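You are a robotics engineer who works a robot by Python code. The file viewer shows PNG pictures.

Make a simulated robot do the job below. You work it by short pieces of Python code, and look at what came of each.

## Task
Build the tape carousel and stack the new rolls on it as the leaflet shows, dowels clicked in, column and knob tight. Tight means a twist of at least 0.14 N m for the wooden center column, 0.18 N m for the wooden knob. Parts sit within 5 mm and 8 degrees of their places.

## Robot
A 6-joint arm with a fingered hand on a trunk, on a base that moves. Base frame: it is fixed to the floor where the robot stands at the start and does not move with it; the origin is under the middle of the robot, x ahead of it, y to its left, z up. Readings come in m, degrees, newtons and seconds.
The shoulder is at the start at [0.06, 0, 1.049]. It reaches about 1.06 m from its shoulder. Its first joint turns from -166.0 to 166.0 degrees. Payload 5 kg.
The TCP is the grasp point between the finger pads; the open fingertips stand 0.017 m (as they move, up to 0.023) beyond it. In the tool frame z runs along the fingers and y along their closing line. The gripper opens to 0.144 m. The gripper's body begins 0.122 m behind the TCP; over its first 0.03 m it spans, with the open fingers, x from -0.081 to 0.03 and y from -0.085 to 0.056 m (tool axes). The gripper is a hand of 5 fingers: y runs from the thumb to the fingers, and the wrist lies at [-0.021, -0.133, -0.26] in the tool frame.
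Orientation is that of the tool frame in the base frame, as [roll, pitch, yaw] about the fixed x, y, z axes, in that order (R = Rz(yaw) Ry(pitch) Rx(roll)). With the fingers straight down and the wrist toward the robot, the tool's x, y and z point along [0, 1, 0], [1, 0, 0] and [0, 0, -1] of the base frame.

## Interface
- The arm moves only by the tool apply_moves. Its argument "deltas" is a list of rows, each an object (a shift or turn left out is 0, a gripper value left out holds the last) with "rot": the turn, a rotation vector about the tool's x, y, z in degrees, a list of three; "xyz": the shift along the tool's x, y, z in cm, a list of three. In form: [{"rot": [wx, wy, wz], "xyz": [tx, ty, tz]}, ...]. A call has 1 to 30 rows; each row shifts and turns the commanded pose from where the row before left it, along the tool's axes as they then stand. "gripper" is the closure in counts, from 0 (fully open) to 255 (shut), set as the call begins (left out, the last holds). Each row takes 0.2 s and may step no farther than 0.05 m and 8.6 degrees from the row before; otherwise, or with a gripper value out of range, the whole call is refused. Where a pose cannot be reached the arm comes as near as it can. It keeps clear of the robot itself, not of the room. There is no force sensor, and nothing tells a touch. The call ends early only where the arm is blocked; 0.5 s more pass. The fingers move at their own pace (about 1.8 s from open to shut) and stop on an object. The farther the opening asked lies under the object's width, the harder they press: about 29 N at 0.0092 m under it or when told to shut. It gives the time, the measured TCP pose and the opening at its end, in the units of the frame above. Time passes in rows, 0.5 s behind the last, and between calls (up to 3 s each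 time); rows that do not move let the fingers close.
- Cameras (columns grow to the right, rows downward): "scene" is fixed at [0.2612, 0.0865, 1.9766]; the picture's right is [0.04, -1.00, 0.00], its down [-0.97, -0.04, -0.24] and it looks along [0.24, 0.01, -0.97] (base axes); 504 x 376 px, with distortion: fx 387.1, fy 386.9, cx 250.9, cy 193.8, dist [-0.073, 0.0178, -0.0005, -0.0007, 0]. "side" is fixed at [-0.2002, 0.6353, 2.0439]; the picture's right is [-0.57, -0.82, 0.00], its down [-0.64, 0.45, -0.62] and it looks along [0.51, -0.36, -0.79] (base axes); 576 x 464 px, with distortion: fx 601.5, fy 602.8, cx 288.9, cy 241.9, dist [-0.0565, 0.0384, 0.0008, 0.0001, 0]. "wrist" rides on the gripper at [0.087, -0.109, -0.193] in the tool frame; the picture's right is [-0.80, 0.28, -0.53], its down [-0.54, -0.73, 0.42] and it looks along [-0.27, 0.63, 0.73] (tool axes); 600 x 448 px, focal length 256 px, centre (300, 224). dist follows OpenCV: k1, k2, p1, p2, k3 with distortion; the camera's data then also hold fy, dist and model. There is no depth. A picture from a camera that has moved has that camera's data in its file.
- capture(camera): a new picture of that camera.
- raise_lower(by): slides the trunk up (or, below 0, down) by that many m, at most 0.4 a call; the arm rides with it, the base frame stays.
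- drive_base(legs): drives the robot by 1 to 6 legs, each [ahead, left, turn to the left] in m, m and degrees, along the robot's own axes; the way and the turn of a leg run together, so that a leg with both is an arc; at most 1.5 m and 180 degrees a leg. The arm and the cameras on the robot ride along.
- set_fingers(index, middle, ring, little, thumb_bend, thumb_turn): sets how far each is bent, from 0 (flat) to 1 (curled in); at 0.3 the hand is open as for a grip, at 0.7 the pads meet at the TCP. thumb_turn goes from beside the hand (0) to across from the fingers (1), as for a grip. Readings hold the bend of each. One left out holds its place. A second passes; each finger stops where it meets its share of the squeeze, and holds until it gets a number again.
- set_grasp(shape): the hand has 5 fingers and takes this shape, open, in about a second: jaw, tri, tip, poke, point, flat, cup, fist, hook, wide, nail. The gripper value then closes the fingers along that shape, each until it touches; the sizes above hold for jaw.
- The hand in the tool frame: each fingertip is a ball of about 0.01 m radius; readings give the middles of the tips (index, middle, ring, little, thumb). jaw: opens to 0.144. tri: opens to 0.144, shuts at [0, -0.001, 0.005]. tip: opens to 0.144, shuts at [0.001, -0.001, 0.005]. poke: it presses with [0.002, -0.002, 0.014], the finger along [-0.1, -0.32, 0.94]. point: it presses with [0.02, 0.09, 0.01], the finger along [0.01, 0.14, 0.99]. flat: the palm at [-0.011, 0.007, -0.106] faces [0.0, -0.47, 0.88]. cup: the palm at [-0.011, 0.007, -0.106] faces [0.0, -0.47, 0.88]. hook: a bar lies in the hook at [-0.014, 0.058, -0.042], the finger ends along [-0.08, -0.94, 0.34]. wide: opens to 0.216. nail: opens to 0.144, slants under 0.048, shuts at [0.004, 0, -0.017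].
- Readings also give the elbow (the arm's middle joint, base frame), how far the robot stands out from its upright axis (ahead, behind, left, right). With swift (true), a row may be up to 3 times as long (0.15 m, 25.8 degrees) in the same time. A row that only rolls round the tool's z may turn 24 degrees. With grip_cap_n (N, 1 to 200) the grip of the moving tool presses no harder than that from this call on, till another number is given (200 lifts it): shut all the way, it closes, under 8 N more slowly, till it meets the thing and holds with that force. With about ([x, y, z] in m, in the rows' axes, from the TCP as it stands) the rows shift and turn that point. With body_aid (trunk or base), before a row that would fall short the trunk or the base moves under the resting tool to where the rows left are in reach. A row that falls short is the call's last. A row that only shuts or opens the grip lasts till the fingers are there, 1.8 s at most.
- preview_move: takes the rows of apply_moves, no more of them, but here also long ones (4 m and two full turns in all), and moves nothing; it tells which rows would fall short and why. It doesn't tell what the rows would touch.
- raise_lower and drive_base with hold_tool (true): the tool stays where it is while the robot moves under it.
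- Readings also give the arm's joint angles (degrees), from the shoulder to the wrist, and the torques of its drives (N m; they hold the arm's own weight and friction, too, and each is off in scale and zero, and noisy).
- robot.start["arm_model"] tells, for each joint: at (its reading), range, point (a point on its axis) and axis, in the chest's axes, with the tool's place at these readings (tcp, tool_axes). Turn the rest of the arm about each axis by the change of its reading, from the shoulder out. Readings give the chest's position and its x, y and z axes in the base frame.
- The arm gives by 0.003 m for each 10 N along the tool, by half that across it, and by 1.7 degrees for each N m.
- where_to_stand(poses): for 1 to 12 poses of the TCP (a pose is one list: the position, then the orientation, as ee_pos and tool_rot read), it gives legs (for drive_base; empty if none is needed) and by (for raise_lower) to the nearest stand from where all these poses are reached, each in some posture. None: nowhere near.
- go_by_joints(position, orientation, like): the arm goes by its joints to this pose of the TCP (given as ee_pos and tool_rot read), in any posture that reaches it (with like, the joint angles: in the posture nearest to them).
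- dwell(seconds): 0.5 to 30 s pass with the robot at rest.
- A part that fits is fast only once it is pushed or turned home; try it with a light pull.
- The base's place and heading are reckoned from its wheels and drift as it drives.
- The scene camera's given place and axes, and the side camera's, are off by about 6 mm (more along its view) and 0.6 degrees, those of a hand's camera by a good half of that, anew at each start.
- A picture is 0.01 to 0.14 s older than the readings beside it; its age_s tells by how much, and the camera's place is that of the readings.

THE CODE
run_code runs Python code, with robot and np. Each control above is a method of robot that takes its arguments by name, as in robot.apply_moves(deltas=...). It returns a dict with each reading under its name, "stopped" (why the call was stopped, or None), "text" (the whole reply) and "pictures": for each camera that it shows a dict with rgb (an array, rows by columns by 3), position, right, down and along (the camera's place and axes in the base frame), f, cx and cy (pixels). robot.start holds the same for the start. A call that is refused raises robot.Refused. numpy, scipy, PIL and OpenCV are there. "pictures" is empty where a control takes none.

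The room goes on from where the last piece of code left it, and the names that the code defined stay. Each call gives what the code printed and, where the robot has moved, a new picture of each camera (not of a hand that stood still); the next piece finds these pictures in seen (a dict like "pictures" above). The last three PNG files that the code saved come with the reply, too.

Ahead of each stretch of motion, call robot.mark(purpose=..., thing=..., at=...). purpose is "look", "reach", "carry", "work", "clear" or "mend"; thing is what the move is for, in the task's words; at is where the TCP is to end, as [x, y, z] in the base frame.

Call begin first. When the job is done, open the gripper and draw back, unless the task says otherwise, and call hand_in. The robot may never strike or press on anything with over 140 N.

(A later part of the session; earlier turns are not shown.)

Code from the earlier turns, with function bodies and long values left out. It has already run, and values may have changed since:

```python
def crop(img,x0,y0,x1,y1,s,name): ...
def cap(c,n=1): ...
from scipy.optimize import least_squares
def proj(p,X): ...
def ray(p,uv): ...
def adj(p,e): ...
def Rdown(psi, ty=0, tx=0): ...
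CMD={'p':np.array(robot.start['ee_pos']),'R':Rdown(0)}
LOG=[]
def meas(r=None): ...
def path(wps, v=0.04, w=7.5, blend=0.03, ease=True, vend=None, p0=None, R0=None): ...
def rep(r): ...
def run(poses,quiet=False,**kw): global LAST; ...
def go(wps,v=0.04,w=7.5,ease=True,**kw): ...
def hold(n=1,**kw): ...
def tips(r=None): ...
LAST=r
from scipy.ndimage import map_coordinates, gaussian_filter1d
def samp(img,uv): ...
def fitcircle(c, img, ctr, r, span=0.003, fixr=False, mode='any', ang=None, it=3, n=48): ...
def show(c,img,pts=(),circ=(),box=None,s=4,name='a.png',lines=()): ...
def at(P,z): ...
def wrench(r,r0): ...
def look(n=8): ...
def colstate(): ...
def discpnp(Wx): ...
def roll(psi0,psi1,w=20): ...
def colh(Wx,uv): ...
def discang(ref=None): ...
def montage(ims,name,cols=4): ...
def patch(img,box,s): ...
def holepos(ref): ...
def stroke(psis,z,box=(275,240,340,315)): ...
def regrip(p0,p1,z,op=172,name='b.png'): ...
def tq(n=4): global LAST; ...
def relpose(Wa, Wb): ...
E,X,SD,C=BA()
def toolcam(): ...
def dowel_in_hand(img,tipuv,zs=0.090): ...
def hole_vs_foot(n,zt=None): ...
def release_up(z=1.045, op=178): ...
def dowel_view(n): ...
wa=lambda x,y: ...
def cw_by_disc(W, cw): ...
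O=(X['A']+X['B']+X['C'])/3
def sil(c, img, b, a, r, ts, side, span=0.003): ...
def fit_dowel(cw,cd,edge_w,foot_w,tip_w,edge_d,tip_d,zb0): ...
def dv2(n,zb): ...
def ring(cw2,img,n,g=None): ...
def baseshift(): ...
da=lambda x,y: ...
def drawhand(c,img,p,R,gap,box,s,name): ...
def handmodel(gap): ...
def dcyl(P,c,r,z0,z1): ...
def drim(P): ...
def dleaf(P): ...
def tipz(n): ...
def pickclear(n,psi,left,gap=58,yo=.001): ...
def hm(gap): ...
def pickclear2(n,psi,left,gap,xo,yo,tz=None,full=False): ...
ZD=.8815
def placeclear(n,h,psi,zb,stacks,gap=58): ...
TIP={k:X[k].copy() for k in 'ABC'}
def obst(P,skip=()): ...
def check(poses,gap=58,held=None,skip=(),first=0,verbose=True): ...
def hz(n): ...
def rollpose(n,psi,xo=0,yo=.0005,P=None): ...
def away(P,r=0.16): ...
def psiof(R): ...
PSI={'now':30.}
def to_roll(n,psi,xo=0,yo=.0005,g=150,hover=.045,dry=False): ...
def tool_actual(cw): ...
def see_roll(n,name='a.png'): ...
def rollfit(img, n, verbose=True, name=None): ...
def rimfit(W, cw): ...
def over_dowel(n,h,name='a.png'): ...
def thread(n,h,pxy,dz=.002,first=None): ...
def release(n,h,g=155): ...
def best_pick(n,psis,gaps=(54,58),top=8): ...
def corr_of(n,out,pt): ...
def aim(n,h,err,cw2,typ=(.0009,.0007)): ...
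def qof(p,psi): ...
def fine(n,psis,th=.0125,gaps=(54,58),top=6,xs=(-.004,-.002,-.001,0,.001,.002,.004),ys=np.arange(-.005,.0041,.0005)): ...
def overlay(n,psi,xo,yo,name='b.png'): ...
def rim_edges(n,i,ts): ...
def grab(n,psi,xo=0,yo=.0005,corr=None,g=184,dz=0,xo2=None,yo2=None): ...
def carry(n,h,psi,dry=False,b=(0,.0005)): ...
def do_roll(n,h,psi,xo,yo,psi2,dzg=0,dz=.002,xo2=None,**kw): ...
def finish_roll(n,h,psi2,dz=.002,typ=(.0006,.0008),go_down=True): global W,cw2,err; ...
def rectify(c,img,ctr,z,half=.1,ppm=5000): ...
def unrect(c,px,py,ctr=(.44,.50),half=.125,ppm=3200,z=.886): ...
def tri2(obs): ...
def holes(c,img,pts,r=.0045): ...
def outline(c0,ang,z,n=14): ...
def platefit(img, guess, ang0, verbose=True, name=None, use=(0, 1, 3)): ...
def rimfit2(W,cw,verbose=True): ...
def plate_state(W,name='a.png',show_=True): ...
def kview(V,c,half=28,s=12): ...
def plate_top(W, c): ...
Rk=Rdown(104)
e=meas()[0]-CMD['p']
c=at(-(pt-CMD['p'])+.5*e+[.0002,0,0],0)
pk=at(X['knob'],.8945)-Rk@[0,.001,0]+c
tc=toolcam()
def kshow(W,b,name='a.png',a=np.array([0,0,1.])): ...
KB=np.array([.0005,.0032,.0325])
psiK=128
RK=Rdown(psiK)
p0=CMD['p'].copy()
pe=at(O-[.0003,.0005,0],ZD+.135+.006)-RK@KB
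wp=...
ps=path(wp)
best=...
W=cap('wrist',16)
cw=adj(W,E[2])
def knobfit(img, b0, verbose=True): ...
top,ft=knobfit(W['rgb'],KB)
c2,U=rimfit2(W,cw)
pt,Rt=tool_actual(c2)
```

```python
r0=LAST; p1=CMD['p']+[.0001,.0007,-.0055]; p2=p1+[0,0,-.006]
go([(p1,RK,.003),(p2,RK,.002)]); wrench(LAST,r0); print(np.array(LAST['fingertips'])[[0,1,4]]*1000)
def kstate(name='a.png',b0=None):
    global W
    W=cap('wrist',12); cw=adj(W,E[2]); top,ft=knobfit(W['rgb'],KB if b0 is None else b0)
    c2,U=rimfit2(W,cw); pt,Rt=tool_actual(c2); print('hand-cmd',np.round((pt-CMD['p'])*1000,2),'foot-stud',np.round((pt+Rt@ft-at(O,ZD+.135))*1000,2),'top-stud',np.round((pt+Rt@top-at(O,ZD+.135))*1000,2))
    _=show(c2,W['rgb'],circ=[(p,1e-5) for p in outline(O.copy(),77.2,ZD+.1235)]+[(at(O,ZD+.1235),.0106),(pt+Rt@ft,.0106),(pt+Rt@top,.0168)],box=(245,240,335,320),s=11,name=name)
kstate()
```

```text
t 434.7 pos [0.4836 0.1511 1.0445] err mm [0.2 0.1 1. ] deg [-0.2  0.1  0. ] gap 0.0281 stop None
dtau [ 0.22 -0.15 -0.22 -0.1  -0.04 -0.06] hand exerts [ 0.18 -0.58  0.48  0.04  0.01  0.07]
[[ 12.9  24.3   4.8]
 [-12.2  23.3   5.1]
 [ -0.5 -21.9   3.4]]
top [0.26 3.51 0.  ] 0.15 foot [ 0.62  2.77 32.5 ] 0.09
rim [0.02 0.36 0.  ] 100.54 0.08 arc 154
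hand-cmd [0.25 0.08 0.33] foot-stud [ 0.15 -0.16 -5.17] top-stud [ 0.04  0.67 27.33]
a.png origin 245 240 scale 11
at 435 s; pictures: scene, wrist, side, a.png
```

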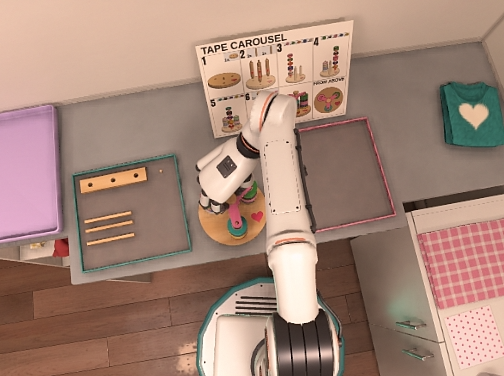

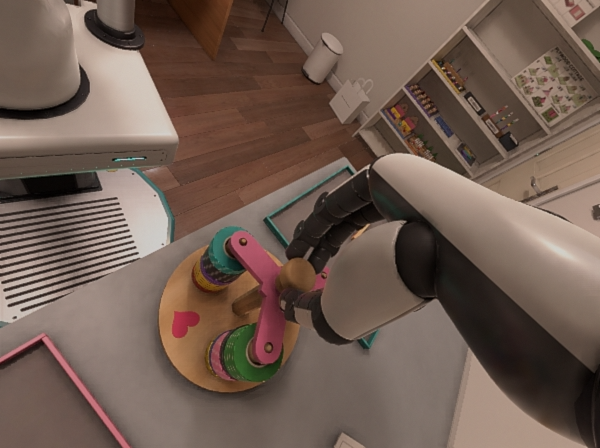

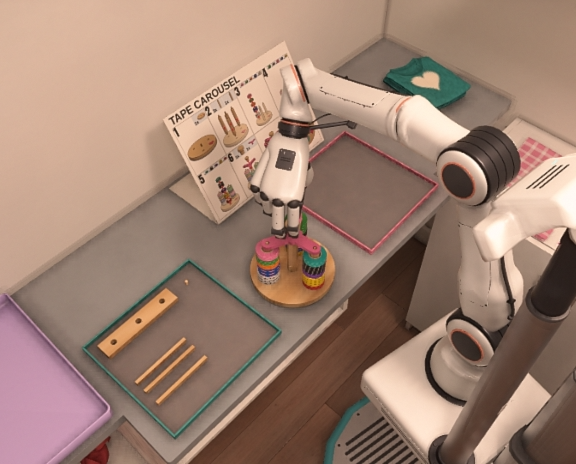

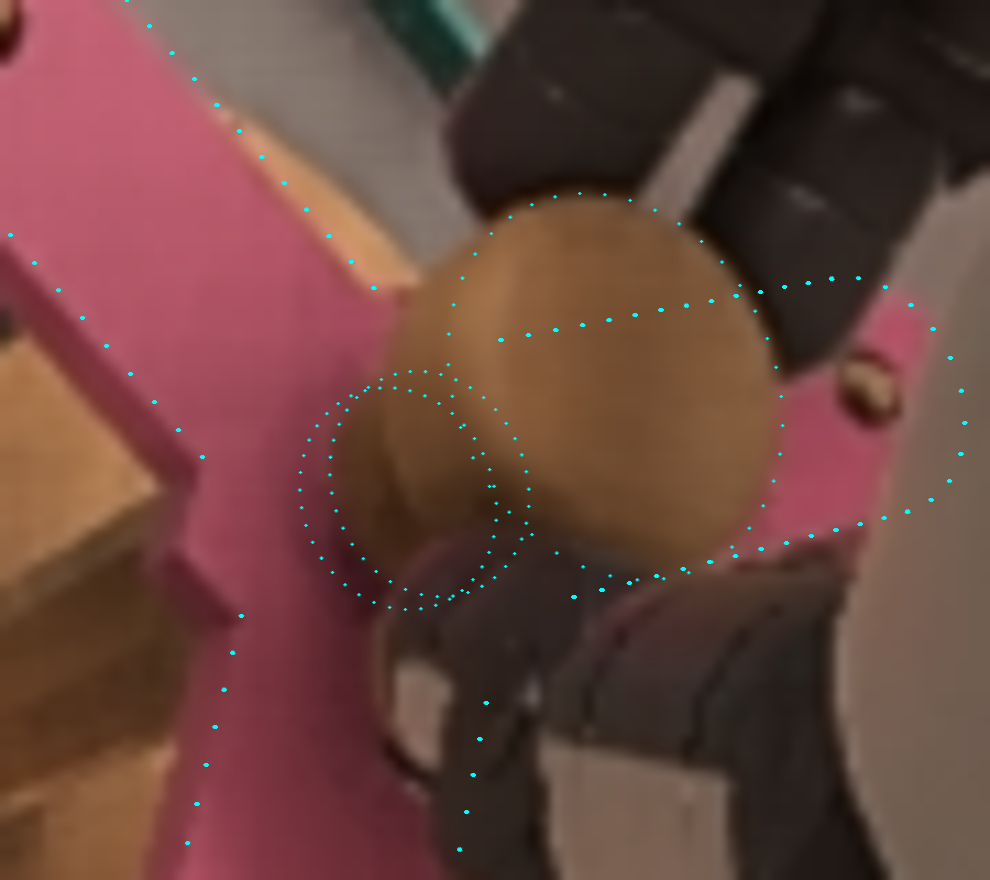

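```python
r0=LAST; p3=CMD['p']+[0,0,-.0048]
go([(p3,RK,.002)]); wrench(LAST,r0); print(np.array(LAST['fingertips'])[[0,1,4]]*1000)
kstate()
try:
    r=robot.preview_move(deltas=[{'rot':[0,0,16],'xyz':[0,0,0]}]*3,about=[.0005,.003,0]); print(r['text'])
except Exception as e: print(type(e),e)
```

```text
t 436.1 pos [0.483  0.1516 1.0429] err mm [-0.4  0.6  4.2] deg [-0. -0.  0.] gap 0.0282 stop None
dtau [ 0.12  1.62  1.31 -0.39 -0.42 -0.06] hand exerts [-0.26 -0.29 -3.76  0.06 -0.    0.01]
[[ 12.2  24.5   5.1]
 [-12.2  23.3   5.1]
 [ -0.5 -21.9   3.4]]
top [-0.13  3.9   0.  ] 0.17 foot [ 0.16  3.45 32.5 ] 0.15
rim [1.92 1.39 0.  ] 100.49 0.08 arc 154
hand-cmd [-0.38 -0.28  2.44] foot-stud [-0.45  0.42 -7.85] top-stud [-0.51  0.86 24.65]
a.png origin 245 240 scale 11
every row is in reach
fingertips at the last pose, as now bent (base frame): [[0.474, 0.177, 1.035], [0.498, 0.172, 1.035], [0.515, 0.139, 1.133], [0.532, 0.134, 1.14], [0.478, 0.13, 1.037]]
at 436 s; pictures: scene, wrist, side, a.png
```

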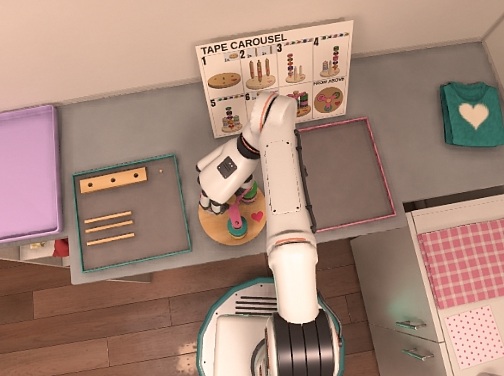

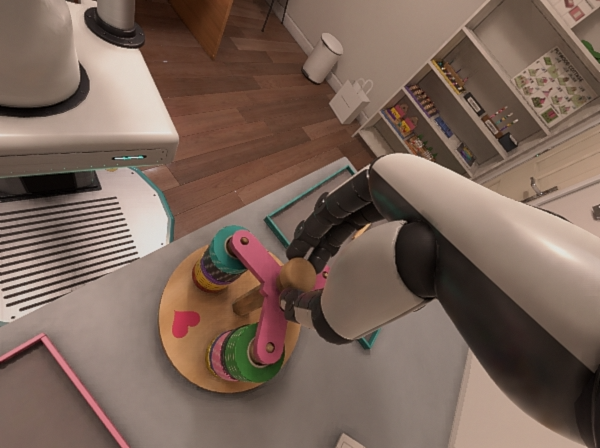

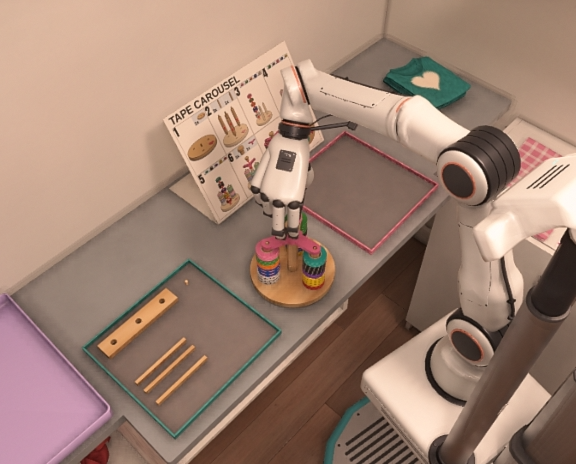

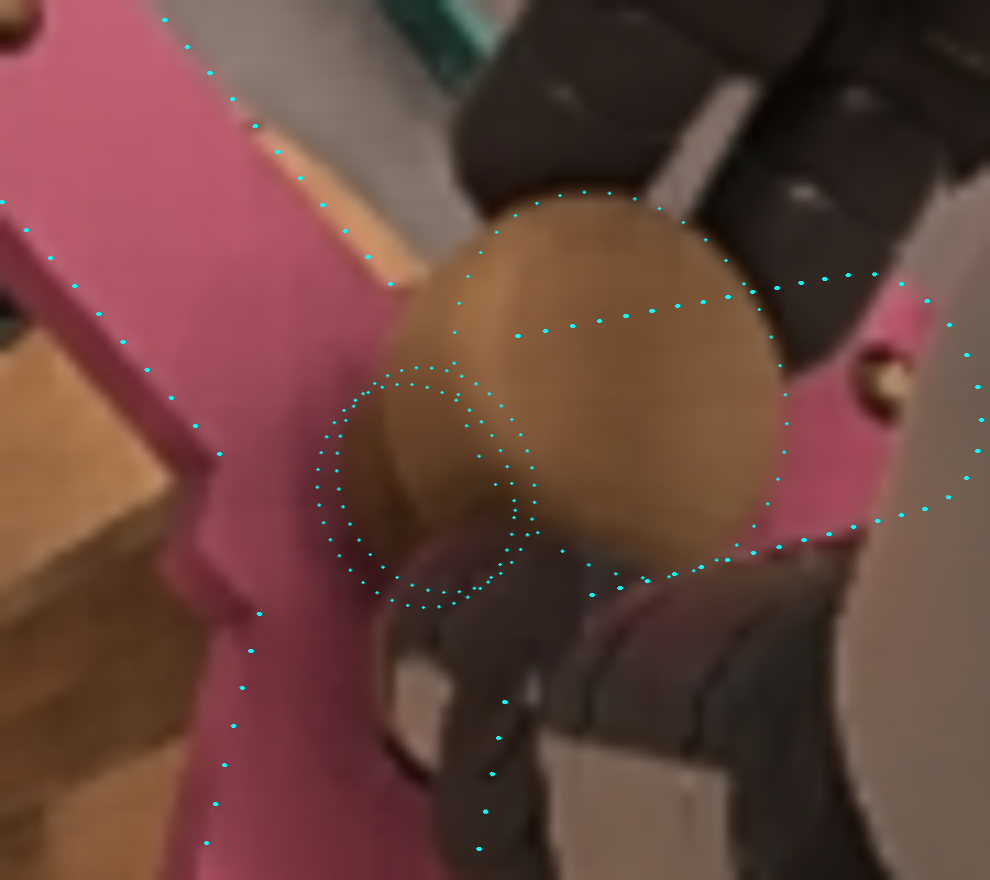

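```python
AB=np.array([.0003,.003,0])
def kturn(psi1,w=16,dz=0,ab=None,**kw):
    global LAST
    ab=AB if ab is None else ab; psi0=PSI['now']; d=psi0-psi1; n=int(np.ceil(abs(d)/w)); ts=np.r_[0,0.4,np.arange(1,n)+0.4,n]/n if n>1 else np.array([0,.5,1])
    rows=([{'xyz':[0,0,float(-dz*100)],'rot':[0,0,0]}] if dz else [])+[{'rot':[0,0,float(d*t)]} for t in np.diff(ts)]
    piv=CMD['p']+CMD['R']@ab+[0,0,dz]
    r=robot.apply_moves(deltas=rows,about=[float(v) for v in ab],**kw) if np.any(ab) else robot.apply_moves(deltas=rows,**kw)
    CMD['R']=Rdown(psi1); CMD['p']=piv-CMD['R']@ab; PSI['now']=psi1; LAST=r; LOG.append({k:v for k,v in r.items() if k!='pictures'}|{'cp':CMD['p'].copy(),'cR':CMD['R'].copy()})
    rep(r); T=np.array(r['fingertips'])*1000; print('  tq',r['joint torques'][4:],'tips',np.round(T[[0,1,4]],1).tolist())
    if r['stopped']: print(r['text'])
    return r
robot.mark(purpose='work',thing='wooden knob',at=at(O,1.037).tolist())
kturn(-198,w=15,dz=-.001)
kstate()
```

```text
t 441.7 pos [0.4849 0.1534 1.0403] err mm [0.6 0.9 2.6] deg [-0.44  0.25 -0.3 ] gap 0.0292 stop None
  tq [0.59, 0.97, -0.19] tips [[13.0, 23.8, 4.3], [-11.7, 23.4, 5.5], [-0.5, -21.9, 3.4]]
top [0.05 4.4  0.  ] 0.2 foot [-0.09  4.26 32.5 ] 0.2
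rim [0.06 0.22 0.  ] 100.33 0.08 arc 188
hand-cmd [-0.04 -0.32  1.92] foot-stud [-1.28  0.46 -9.35] top-stud [-1.2   0.54 23.15]
a.png origin 245 240 scale 11
at 442 s; pictures: scene, wrist, side, a.png
```

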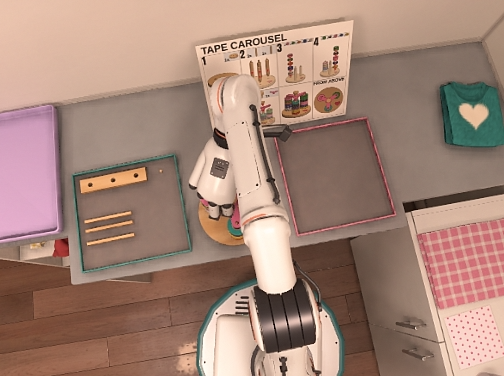

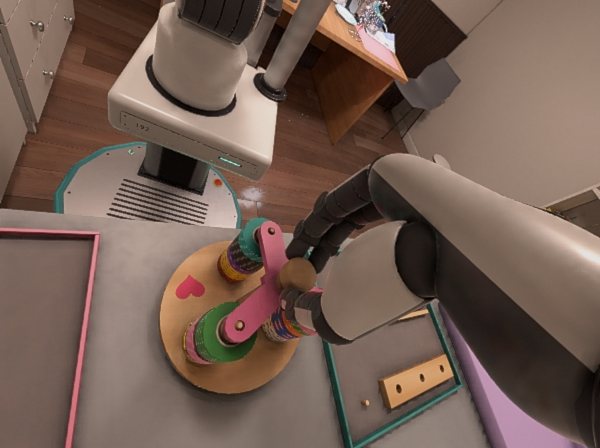

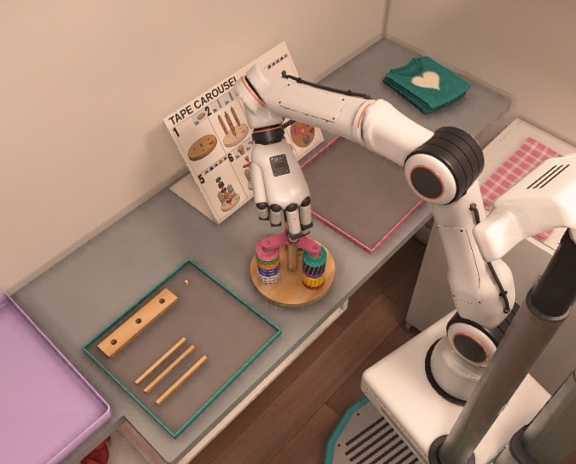

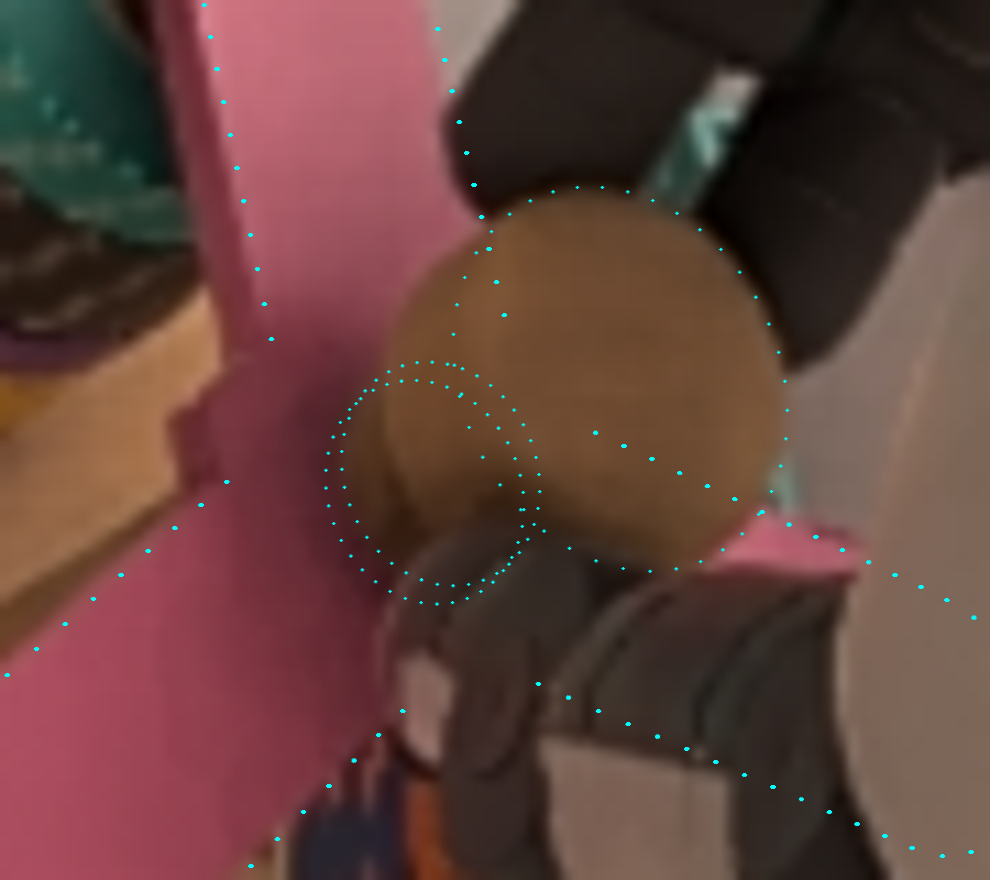

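```python
PIV=np.array([.4812,.1530]); AB=np.array([0,.002,0])
def kback(z,psi1=128,g=182):
    global LAST
    p=at(PIV,z)-CMD['R']@AB; dl=CMD['R'].T@(p-CMD['p'])*100; psi0=PSI['now']; d=psi0-psi1; n=int(np.ceil(abs(d)/21)); ts=np.r_[0,0.4,np.arange(1,n)+0.4,n]/n
    rows=[{'xyz':(dl*.5).tolist()}]*2+[{'rot':[0,0,float(d*t)]} for t in np.diff(ts)]
    r=robot.apply_moves(deltas=rows,about=AB.tolist(),gripper=g)
    CMD['R']=Rdown(psi1); CMD['p']=at(PIV,z)-CMD['R']@AB; PSI['now']=psi1; LAST=r; rep(r)
    if r['stopped']: print(r['text'])
def kfree(name):
    global W
    W=cap('wrist',12); cw=adj(W,E[2]); c2,U=rimfit2(W,cw); best=[]
    g=np.stack([gaussian_filter1d(W['rgb'].astype(float),.6,axis=a,order=1) for a in (0,1)],-1); G=np.sqrt((g**2).sum((2,3)))
    th=np.radians(np.arange(0,360,4.)); dirs=np.c_[np.cos(th),np.sin(th),0*th]; v=(O-c2['position'])[:2]; v/=np.linalg.norm(v); far=dirs[:,:2]@v>.3
    for z in np.arange(.150,.166,.0001):
        best.append((samp(np.dstack([G]*3),proj(c2,at(O,ZD+z)+.0168*dirs[far]))[:,0].mean(),z))
    z=max(best)[1]; print('knob top edge at',round(z*1000,1),'foot at',round(z*1000-32.5,1))
    _=show(c2,W['rgb'],circ=[(p,1e-5) for p in outline(O.copy(),77.2,ZD+.1235)]+[(at(O,ZD+.1235),.0106),(at(O,ZD+z),.0168)],box=(245,240,335,320),s=11,name=name); return z
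kback(1.0398); zk=kfree('a.png')
hold(1,gripper=212); print(np.array(LAST['fingertips'])[[0,1,4]]*1000); rbase=LAST
kturn(-198,w=16,dz=-.0025)
kstate('b.png',b0=[0,.003,.0325])
```

```text
t 446.8 pos [0.4829 0.1522 1.0428] err mm [0.5 0.8 3. ] deg [ 0.12 -0.16 -0.2 ] gap 0.0392 stop None
rim [0.71 1.44 0.  ] 100.35 0.08 arc 153
knob top edge at 160.2 foot at 127.7
a.png origin 245 240 scale 11
t 447.9 pos [0.4823 0.1515 1.0405] err mm [-0.1  0.1  0.7] deg [ 0.02  0.14 -0.2 ] gap 0.0295 stop None
[[ 12.   23.3   5.2]
 [-12.9  22.7   5.5]
 [  0.  -22.    3.2]]
t 453.4 pos [0.4823 0.1546 1.0402] err mm [-0.8  2.2  2.9] deg [-0.67  0.22 -0.  ] gap 0.028 stop None
  tq [1.01, 1.54, -0.12] tips [[13.1, 23.5, 4.9], [-12.9, 22.7, 5.5], [-0.5, -23.3, 4.2]]
top [-0.9   3.14  0.  ] 0.19 foot [-0.63  3.51 32.5 ] 0.15
rim [1.61 0.1  0.  ] 100.37 0.08 arc 186
hand-cmd [-0.05 -0.39  1.63] foot-stud [ -1.49   0.35 -10.07] top-stud [-0.92  0.81 22.43]
b.png origin 245 240 scale 11
at 453 s; pictures: scene, wrist, side, a.png, b.png
```

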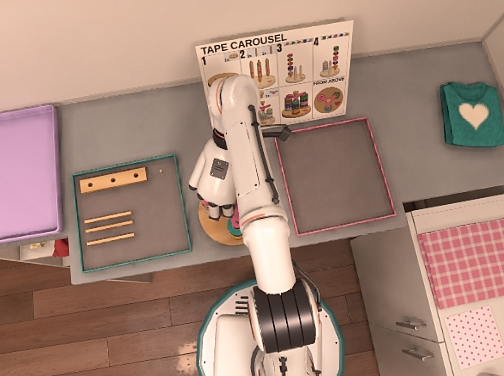

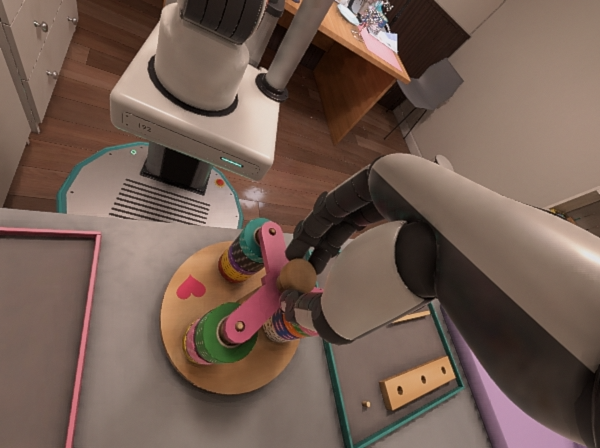

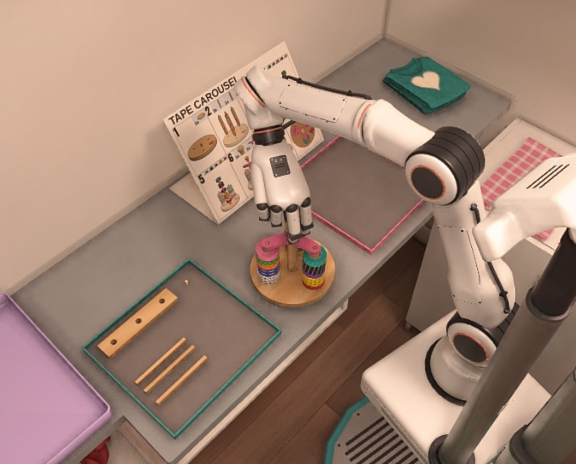

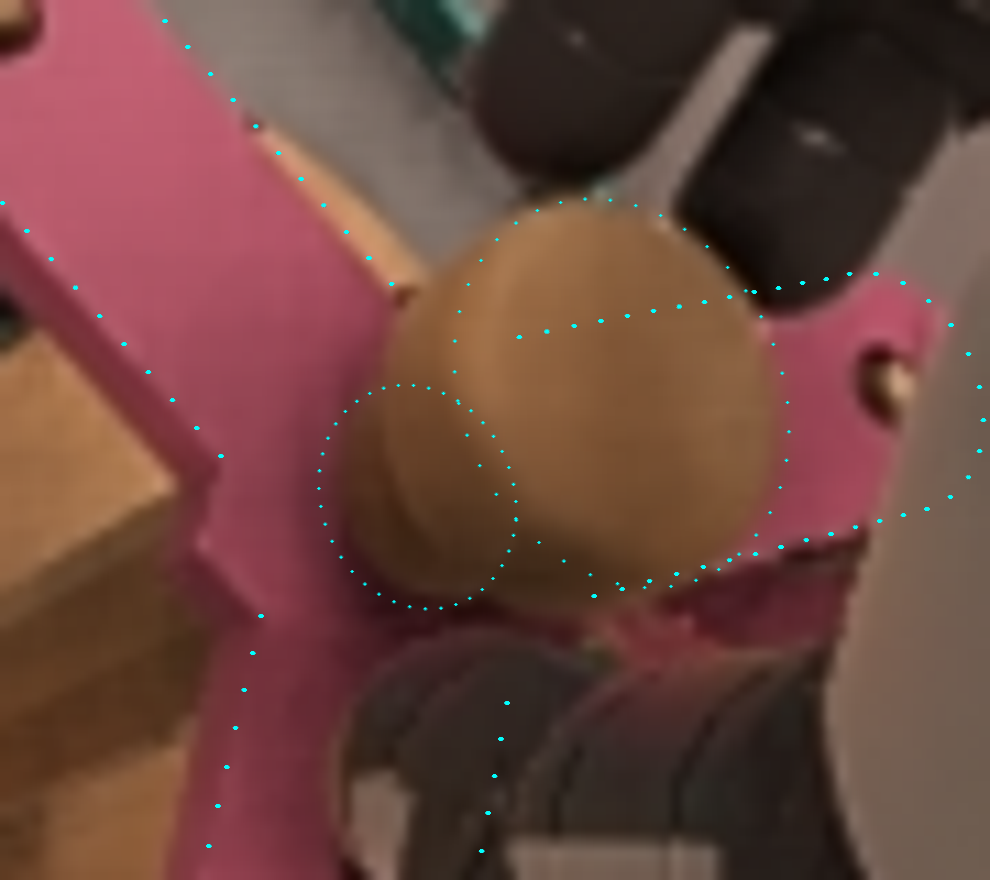

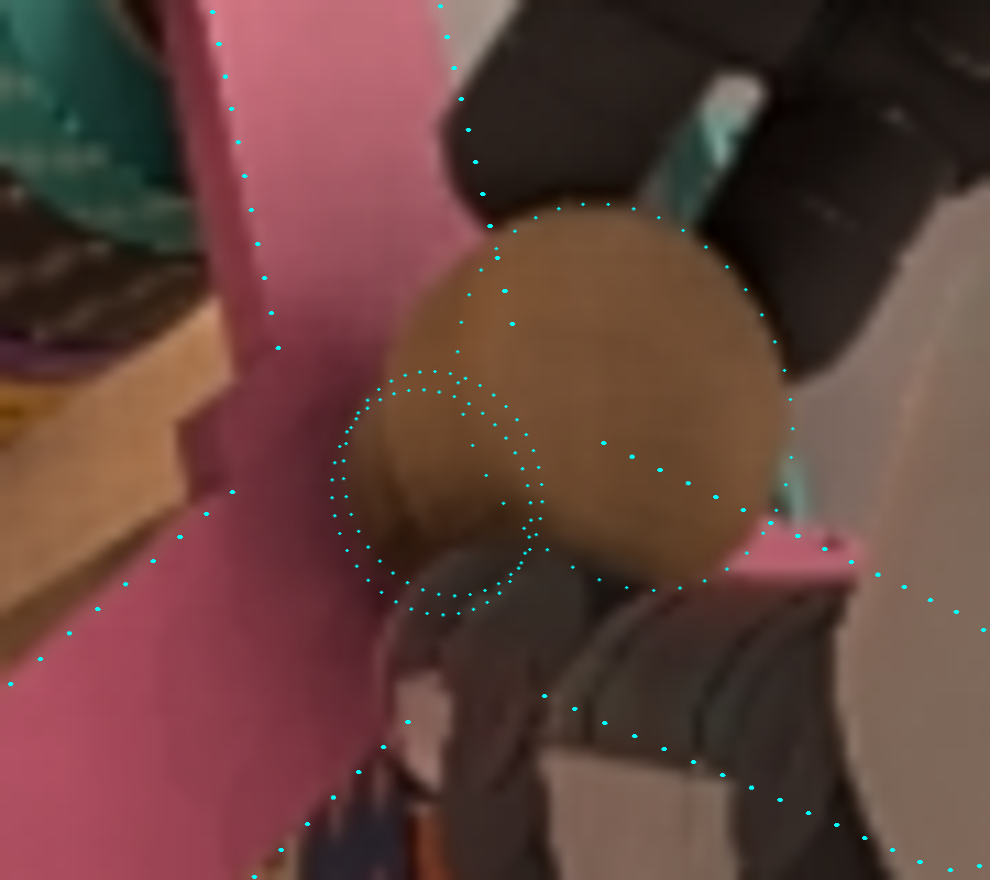

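```python
def edge_on(c,img,P,N,span=.0018):
    s=np.linspace(-span,span,73); U=proj(c,P[:,None,:]+N[:,None,:]*s[None,:,None]); g=np.linalg.norm(gaussian_filter1d(samp(img,U),4,axis=1,order=1),axis=2); j=g.argmax(1)
    ok=(j>2)&(j<70); return U[np.arange(len(P)),j],ok,g.max(1)
def handmask(u):
    return (u[:,0]>283)&(u[:,1]<272-(0))|((u[:,0]>276)&(u[:,1]>284))|(u[:,0]>320)
def kgap(W,z0=.126,name=None,verbose=True):
    img=W['rgb']; c,_=rimfit2(W,adj(W,E[2]),False); zt=ZD+.1235; hd=77.2; dxy=np.zeros(3)
    for it in range(3):
        P=[];N=[]
        for k in range(3):
            a=np.radians(hd+120*k); e=np.array([np.cos(a),np.sin(a),0]); f=np.array([-e[1],e[0],0])
            for s in np.linspace(.022,.06,14): P+=[e*s+f*.013,e*s-f*.013]; N+=[f,-f]
            for t in np.linspace(-1.5,1.5,14): n_=e*np.cos(t)+f*np.sin(t); P.append(e*.06+.013*n_); N.append(n_)
        P=np.array(P)+at(O,zt)+dxy; N=np.array(N); facing=((c['position']-P)*N).sum(1)>0
        Pz=P.copy(); Pz[facing,2]-=.0085   # the silhouette on the near side is the lower edge
        U,ok,g=edge_on(c,img,Pz,N,.0012 if it else .002); ok&=~handmask(proj(c,Pz))
        v=ray(c,U[ok]); Q=c['position']+v*((Pz[ok,2]-c['position'][2])/v[:,2])[:,None]; d=((Q-Pz[ok])*N[ok]).sum(1); r=(P[ok]-at(O,zt)-dxy)
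        A=np.c_[N[ok,:2],r[:,0]*N[ok,1]-r[:,1]*N[ok,0]]
        s=least_squares(lambda x:(A@x-d)/.0002,np.zeros(3),loss='cauchy',x_scale=[.001,.001,.01]); dxy[:2]+=s.x[:2]; hd+=np.degrees(s.x[2])
    th=np.radians(np.arange(0,360,3.)); D=np.c_[np.cos(th),np.sin(th),0*th]; v=at(O-c['position'],0); v/=np.linalg.norm(v); res=[]
    for sel,rr,h in ((D@v>.45,.0168,.0325),(D@v<-.75,.0106,0)):
        z=z0
        for it in range(3):
            Pk=at(O,ZD+z+h)+dxy+rr*D[sel]; U,ok,g=edge_on(c,img,Pk,D[sel],.002 if it==0 else .0012)
            def f(x):
                w=ray(c,U[ok]); Q=c['position']+w*((ZD+x[0]+h-c['position'][2])/w[:,2])[:,None]; return (np.linalg.norm((Q-O-dxy)[:,:2],axis=1)-rr)/.0002
            z=least_squares(f,[z],loss='cauchy',x_scale=.001).x[0]
        res.append(z)
    if verbose: print('plate shift',np.round(dxy[:2]*1000,2),'heading',round(hd,2),'gap by top %.2f by foot %.2f'%((res[0]-.1235)*1000,(res[1]-.1235)*1000))
    if name: _=show(c,img,circ=[(p,1e-5) for p in outline(O+dxy,hd,zt)]+[(at(O,ZD+res[1])+dxy,.0106),(at(O,ZD+res[0]+.0325)+dxy,.0168)],box=(205,215,335,355),s=8,name=name)
    return res,hd
_=kgap(W,name='a.png'); KW={'s2':W}
```

```text
plate shift [-0.26 -0.79] heading 77.8 gap by top 3.41 by foot 4.11
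a.png origin 205 215 scale 8
at 453 s; pictures: a.png
```

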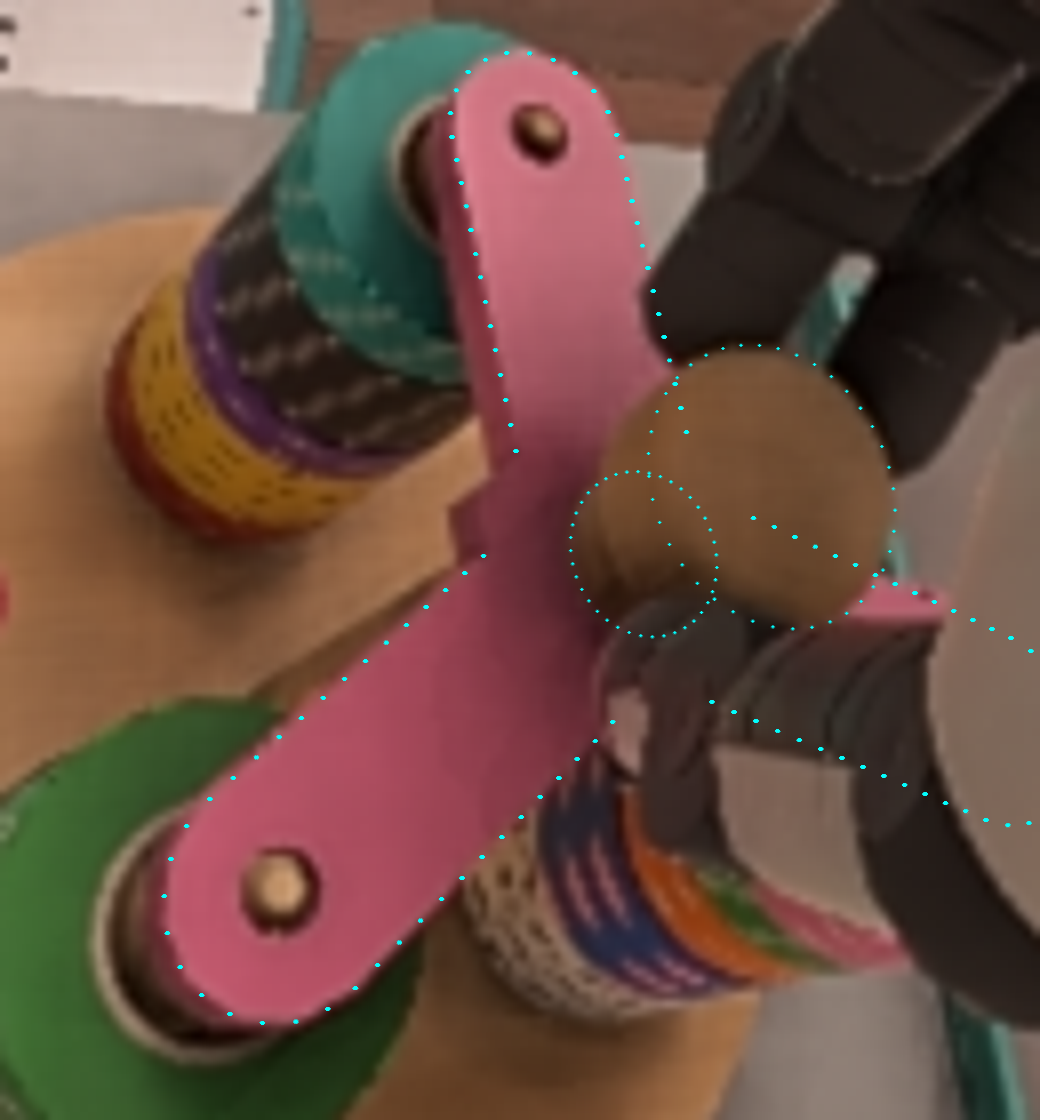

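```python
kback(1.039); W=cap('wrist',12); _=kgap(W); KW['b3']=W
hold(1,gripper=212); print(np.array(LAST['fingertips'])[[0,1,4]]*1000)
kturn(-198,w=16,dz=-.0025)
W=cap('wrist',12); _=kgap(W,name='a.png'); KW['s3']=W
```

```text
t 459.4 pos [0.483  0.1524 1.0399] err mm [0.6 1.  0.9] deg [ 0.14 -0.02  0.  ] gap 0.0427 stop None
plate shift [ 0.01 -0.61] heading 77.52 gap by top 2.61 by foot 3.49
t 460.9 pos [0.4828 0.1527 1.0395] err mm [0.4 1.3 0.5] deg [0.02 0.14 0.1 ] gap 0.0276 stop None
[[ 12.   23.9   5.2]
 [-12.7  23.    5.8]
 [  0.2 -23.6   4. ]]
t 466.5 pos [0.4838 0.1539 1.0387] err mm [0.7 1.5 2.2] deg [-0.03  0.22  0.2 ] gap 0.0277 stop None
  tq [-0.08, 1.06, 0.04] tips [[12.0, 23.9, 5.2], [-13.0, 21.7, 6.5], [0.2, -23.6, 4.0]]
plate shift [-0.   -1.04] heading 77.6 gap by top 1.96 by foot 2.59
a.png origin 205 215 scale 8
at 466 s; pictures: scene, wrist, side, a.png
```

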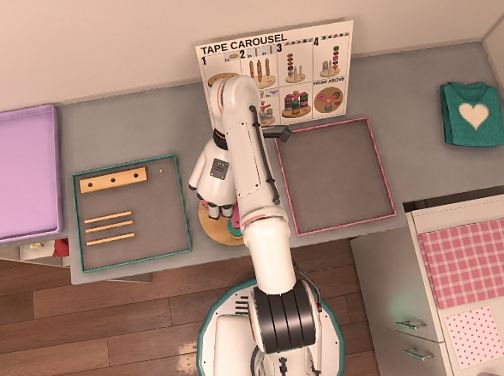

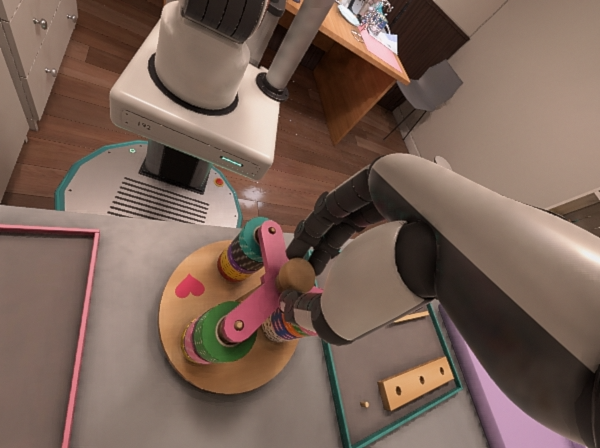

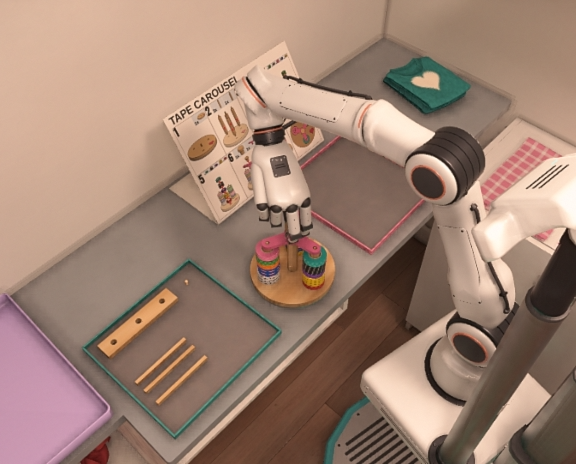

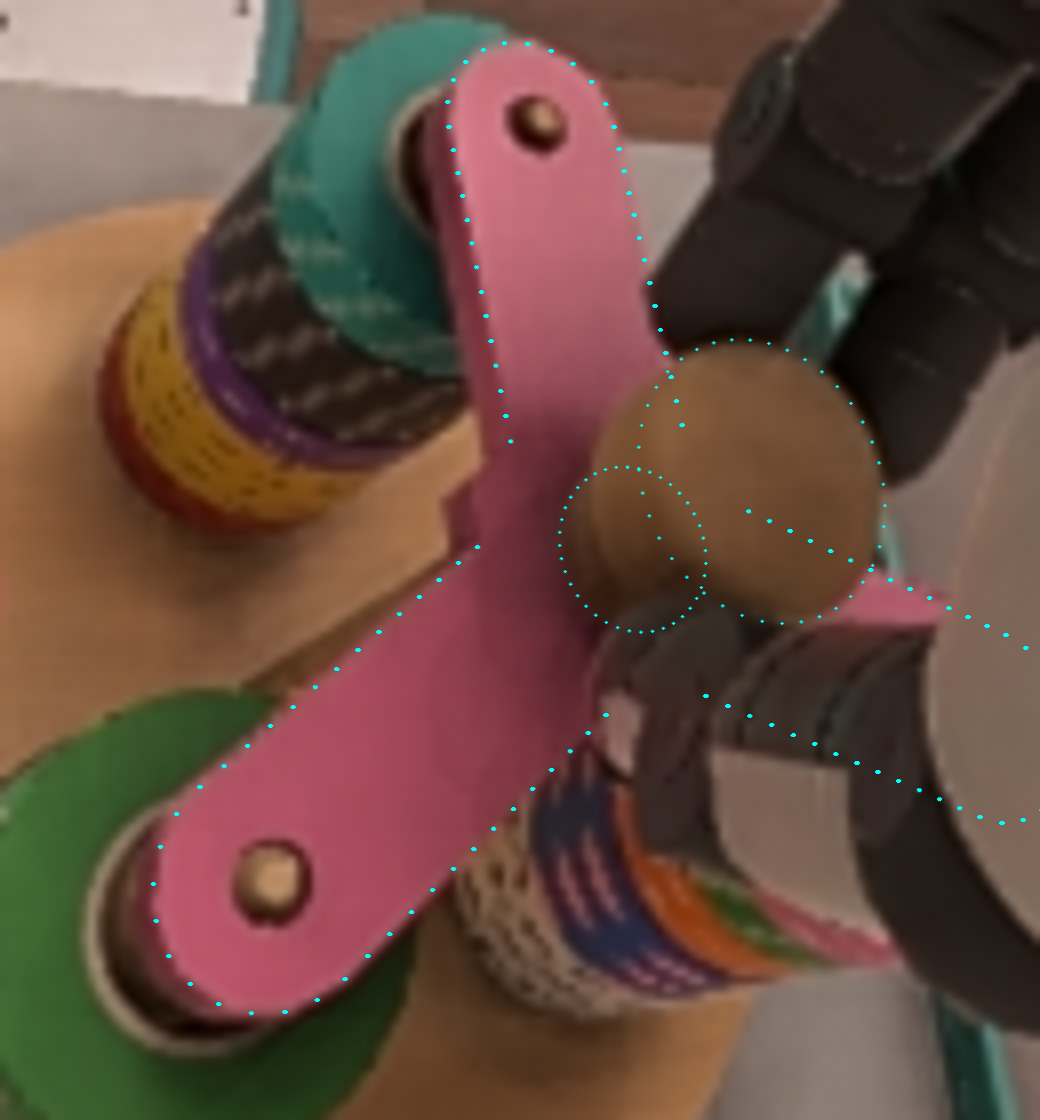

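```python
def kparts(psis):
    for i,a in enumerate(psis):
        r=kturn(a,w=16,dz=-.002 if i==0 else 0); T=np.array(r['fingertips'])*1000
        tw=(T[0,0]+T[1,0])/2-T[4,0]; print('  finger twist mm',round(tw,1))
        if tw>2.8 or r['joint torques'][6]>.17 or r['stopped']: return True
    return False
kback(1.0382); W=cap('wrist',12); _=kgap(W); KW['b4']=W
hold(1,gripper=213); print(np.array(LAST['fingertips'])[[0,1,4]]*1000)
print(kparts([20,-60,-130,-198]))
W=cap('wrist',12); _=kgap(W,name='a.png'); KW['s4']=W
```

```text
t 472.5 pos [0.4844 0.1516 1.0407] err mm [2.  0.2 2.5] deg [-0.03 -0.28  0.2 ] gap 0.0432 stop None
plate shift [-0.06 -0.74] heading 77.61 gap by top 2.45 by foot 2.30
t 474.0 pos [0.483  0.1516 1.0389] err mm [0.6 0.2 0.7] deg [0.16 0.12 0.2 ] gap 0.0297 stop None
[[ 13.2  22.8   5.4]
 [-12.8  22.5   5.1]
 [  0.5 -23.4   3.1]]
t 476.5 pos [0.4797 0.1526 1.039 ] err mm [0.4 0.3 2.8] deg [0.19 0.07 0.3 ] gap 0.027 stop None
  tq [0.32, -1.29, 0.1] tips [[13.2, 22.8, 5.4], [-12.8, 22.5, 5.1], [0.4, -23.4, 4.3]]
  finger twist mm -0.2
t 478.4 pos [0.4805 0.1537 1.0391] err mm [ 0.3 -1.   2.9] deg [ 0.24 -0.21  0.1 ] gap 0.0266 stop None
  tq [-1.89, -0.73, 0.04] tips [[12.0, 21.8, 4.7], [-12.8, 22.5, 5.1], [0.4, -23.4, 4.3]]
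  finger twist mm -0.8
t 480.1 pos [0.4815 0.1552 1.0382] err mm [-1.   0.7  2. ] deg [-0.1   0.35  0.2 ] gap 0.0257 stop None
  tq [-0.98, -0.1, -0.06] tips [[13.0, 21.9, 5.8], [-12.6, 22.3, 5.9], [0.4, -23.4, 4.3]]
  finger twist mm -0.2
t 481.8 pos [0.4827 0.1541 1.038 ] err mm [-0.4  1.7  1.8] deg [-0.13  0.25  0.2 ] gap 0.0268 stop None
  tq [0.62, 1.29, -0.06] tips [[13.5, 22.8, 4.9], [-13.3, 22.4, 4.7], [1.2, -24.6, 4.5]]
  finger twist mm -1.1
False
plate shift [ 0.02 -0.94] heading 77.71 gap by top 0.90 by foot 1.29
a.png origin 205 215 scale 8
at 482 s; pictures: scene, wrist, side, a.png
```

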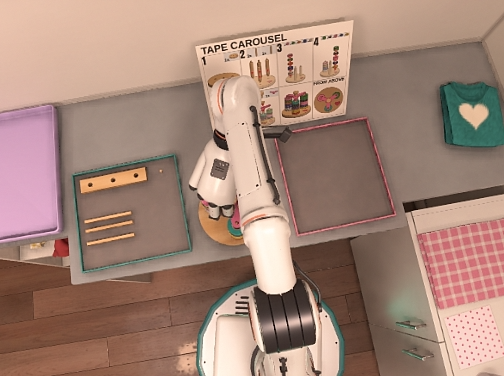

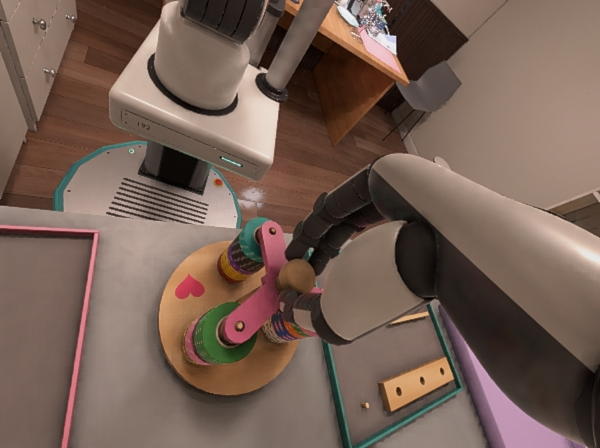

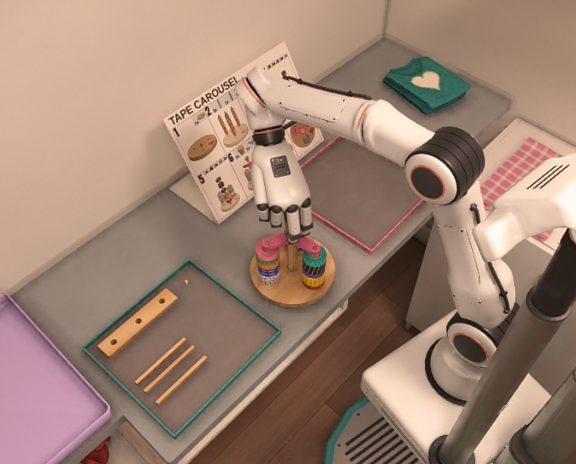

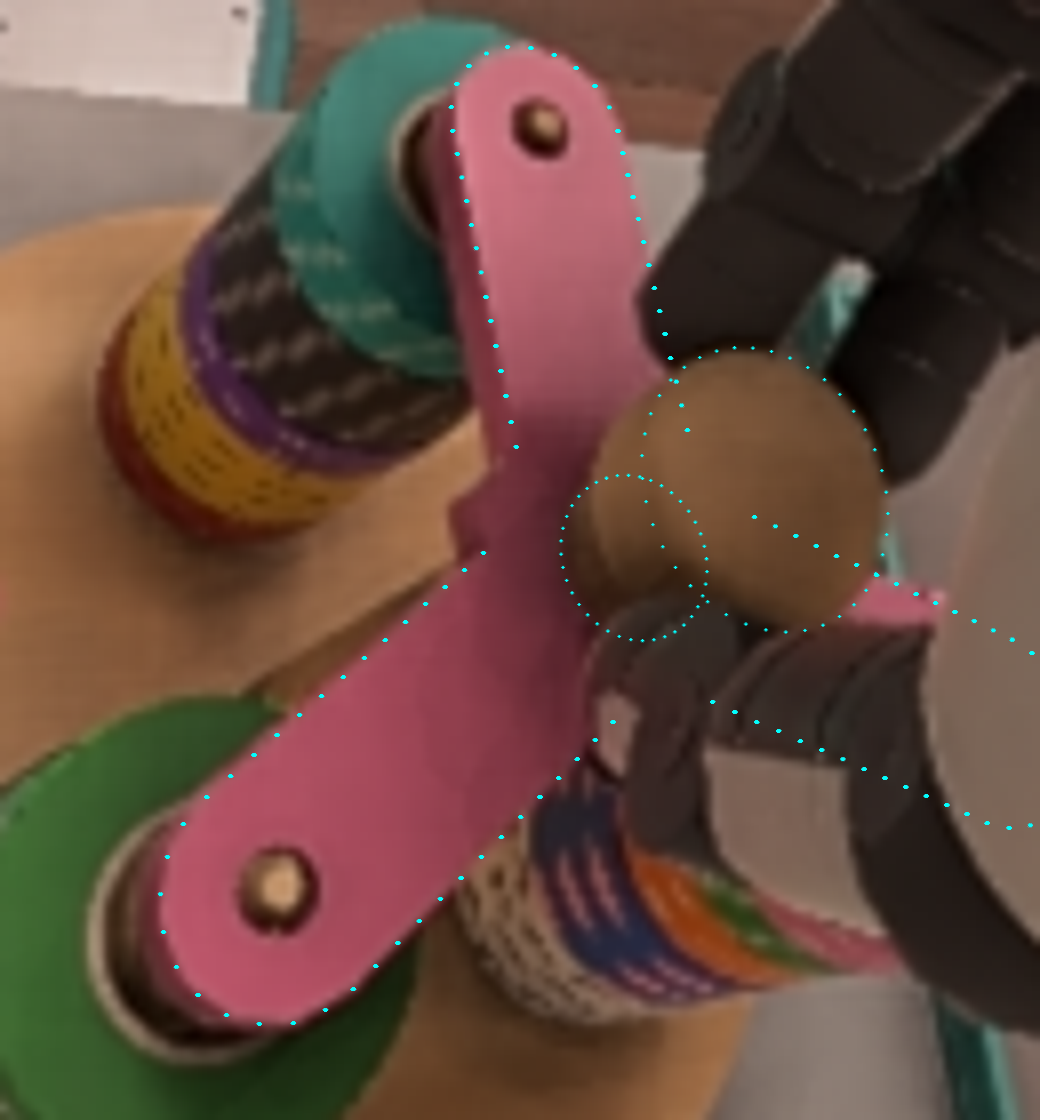

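```python
kback(1.0373); W=cap('wrist',12); _=kgap(W); KW['b5']=W
hold(1,gripper=218); print(np.array(LAST['fingertips'])[[0,1,4]]*1000); rbase=LAST
print(kparts([80,35,-10,-55,-100,-145,-190]))
W=cap('wrist',12); _=kgap(W,name='a.png'); KW['s5']=W
```

```text
t 487.8 pos [0.483  0.1522 1.0389] err mm [0.6 0.8 1.6] deg [ 0.2 -0.1  0.3] gap 0.0428 stop None
plate shift [-0.08 -0.7 ] heading 77.58 gap by top 0.99 by foot 1.00
t 489.3 pos [0.4825 0.1526 1.0393] err mm [0.1 1.2 2. ] deg [0.1 0.2 0.2] gap 0.0245 stop None
[[ 12.4  21.9   6.6]
 [-12.9  21.6   4.6]
 [  0.3 -22.6   3.1]]
t 490.8 pos [0.4811 0.1523 1.0381] err mm [0.2 1.3 2.8] deg [0.17 0.38 0.3 ] gap 0.0256 stop None
  tq [1.56, 0.41, -0.16] tips [[12.0, 21.7, 6.3], [-12.6, 21.2, 5.1], [0.3, -22.6, 3.1]]
  finger twist mm -0.6
t 492.0 pos [0.4799 0.1535 1.0371] err mm [0.3 1.6 1.8] deg [ 0.47  0.2  -0.  ] gap 0.026 stop None
  tq [0.92, -0.98, -0.1] tips [[12.0, 21.7, 6.3], [-12.9, 22.2, 4.5], [0.3, -22.6, 3.1]]
  finger twist mm -0.8
t 493.4 pos [0.4795 0.1534 1.0385] err mm [0.3 0.1 3.2] deg [ 0.16 -0.23  0.4 ] gap 0.026 stop None
  tq [-1.23, -1.8, -0.06] tips [[12.0, 21.7, 6.3], [-12.9, 22.2, 4.5], [0.3, -22.6, 3.1]]
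  finger twist mm -0.8
t 494.6 pos [0.481  0.1548 1.0381] err mm [0.9 0.2 2.8] deg [ 0.25 -0.19  0.3 ] gap 0.0261 stop None
  tq [-1.9, -0.57, 0.03] tips [[12.0, 21.7, 6.3], [-12.9, 22.2, 4.5], [-2.2, -22.7, 3.7]]
  finger twist mm 1.8
t 495.7 pos [0.4853 0.1545 1.0379] err mm [ 3.8 -0.5  2.6] deg [-0.26 -0.36  0.5 ] gap 0.0264 stop None
  tq [-0.31, 1.0, -0.1] tips [[12.1, 19.5, 5.1], [-13.2, 23.6, 6.1], [0.9, -22.3, 2.6]]
  finger twist mm -1.4
t 496.9 pos [0.4827 0.1512 1.0376] err mm [-0.1 -2.9  2.3] deg [-0.56  0.09  0.7 ] gap 0.0268 stop None
  tq [2.17, 1.08, -0.4] tips [[11.8, 17.3, 4.1], [-12.5, 27.0, 5.6], [4.9, -17.1, 2.0]]
  finger twist mm -5.2
t 498.4 pos [0.4795 0.1543 1.0379] err mm [-3.7  1.6  2.6] deg [-0.31  0.56  0.3 ] gap 0.0248 stop None
  tq [0.67, -0.18, -0.23] tips [[10.7, 13.6, 2.1], [-13.2, 27.8, 6.6], [1.9, -14.3, 2.5]]
  finger twist mm -3.2
False
plate shift [ 2.49 -0.5 ] heading 76.01 gap by top 4.62 by foot -0.41
a.png origin 205 215 scale 8
at 498 s; pictures: scene, wrist, side, a.png
```

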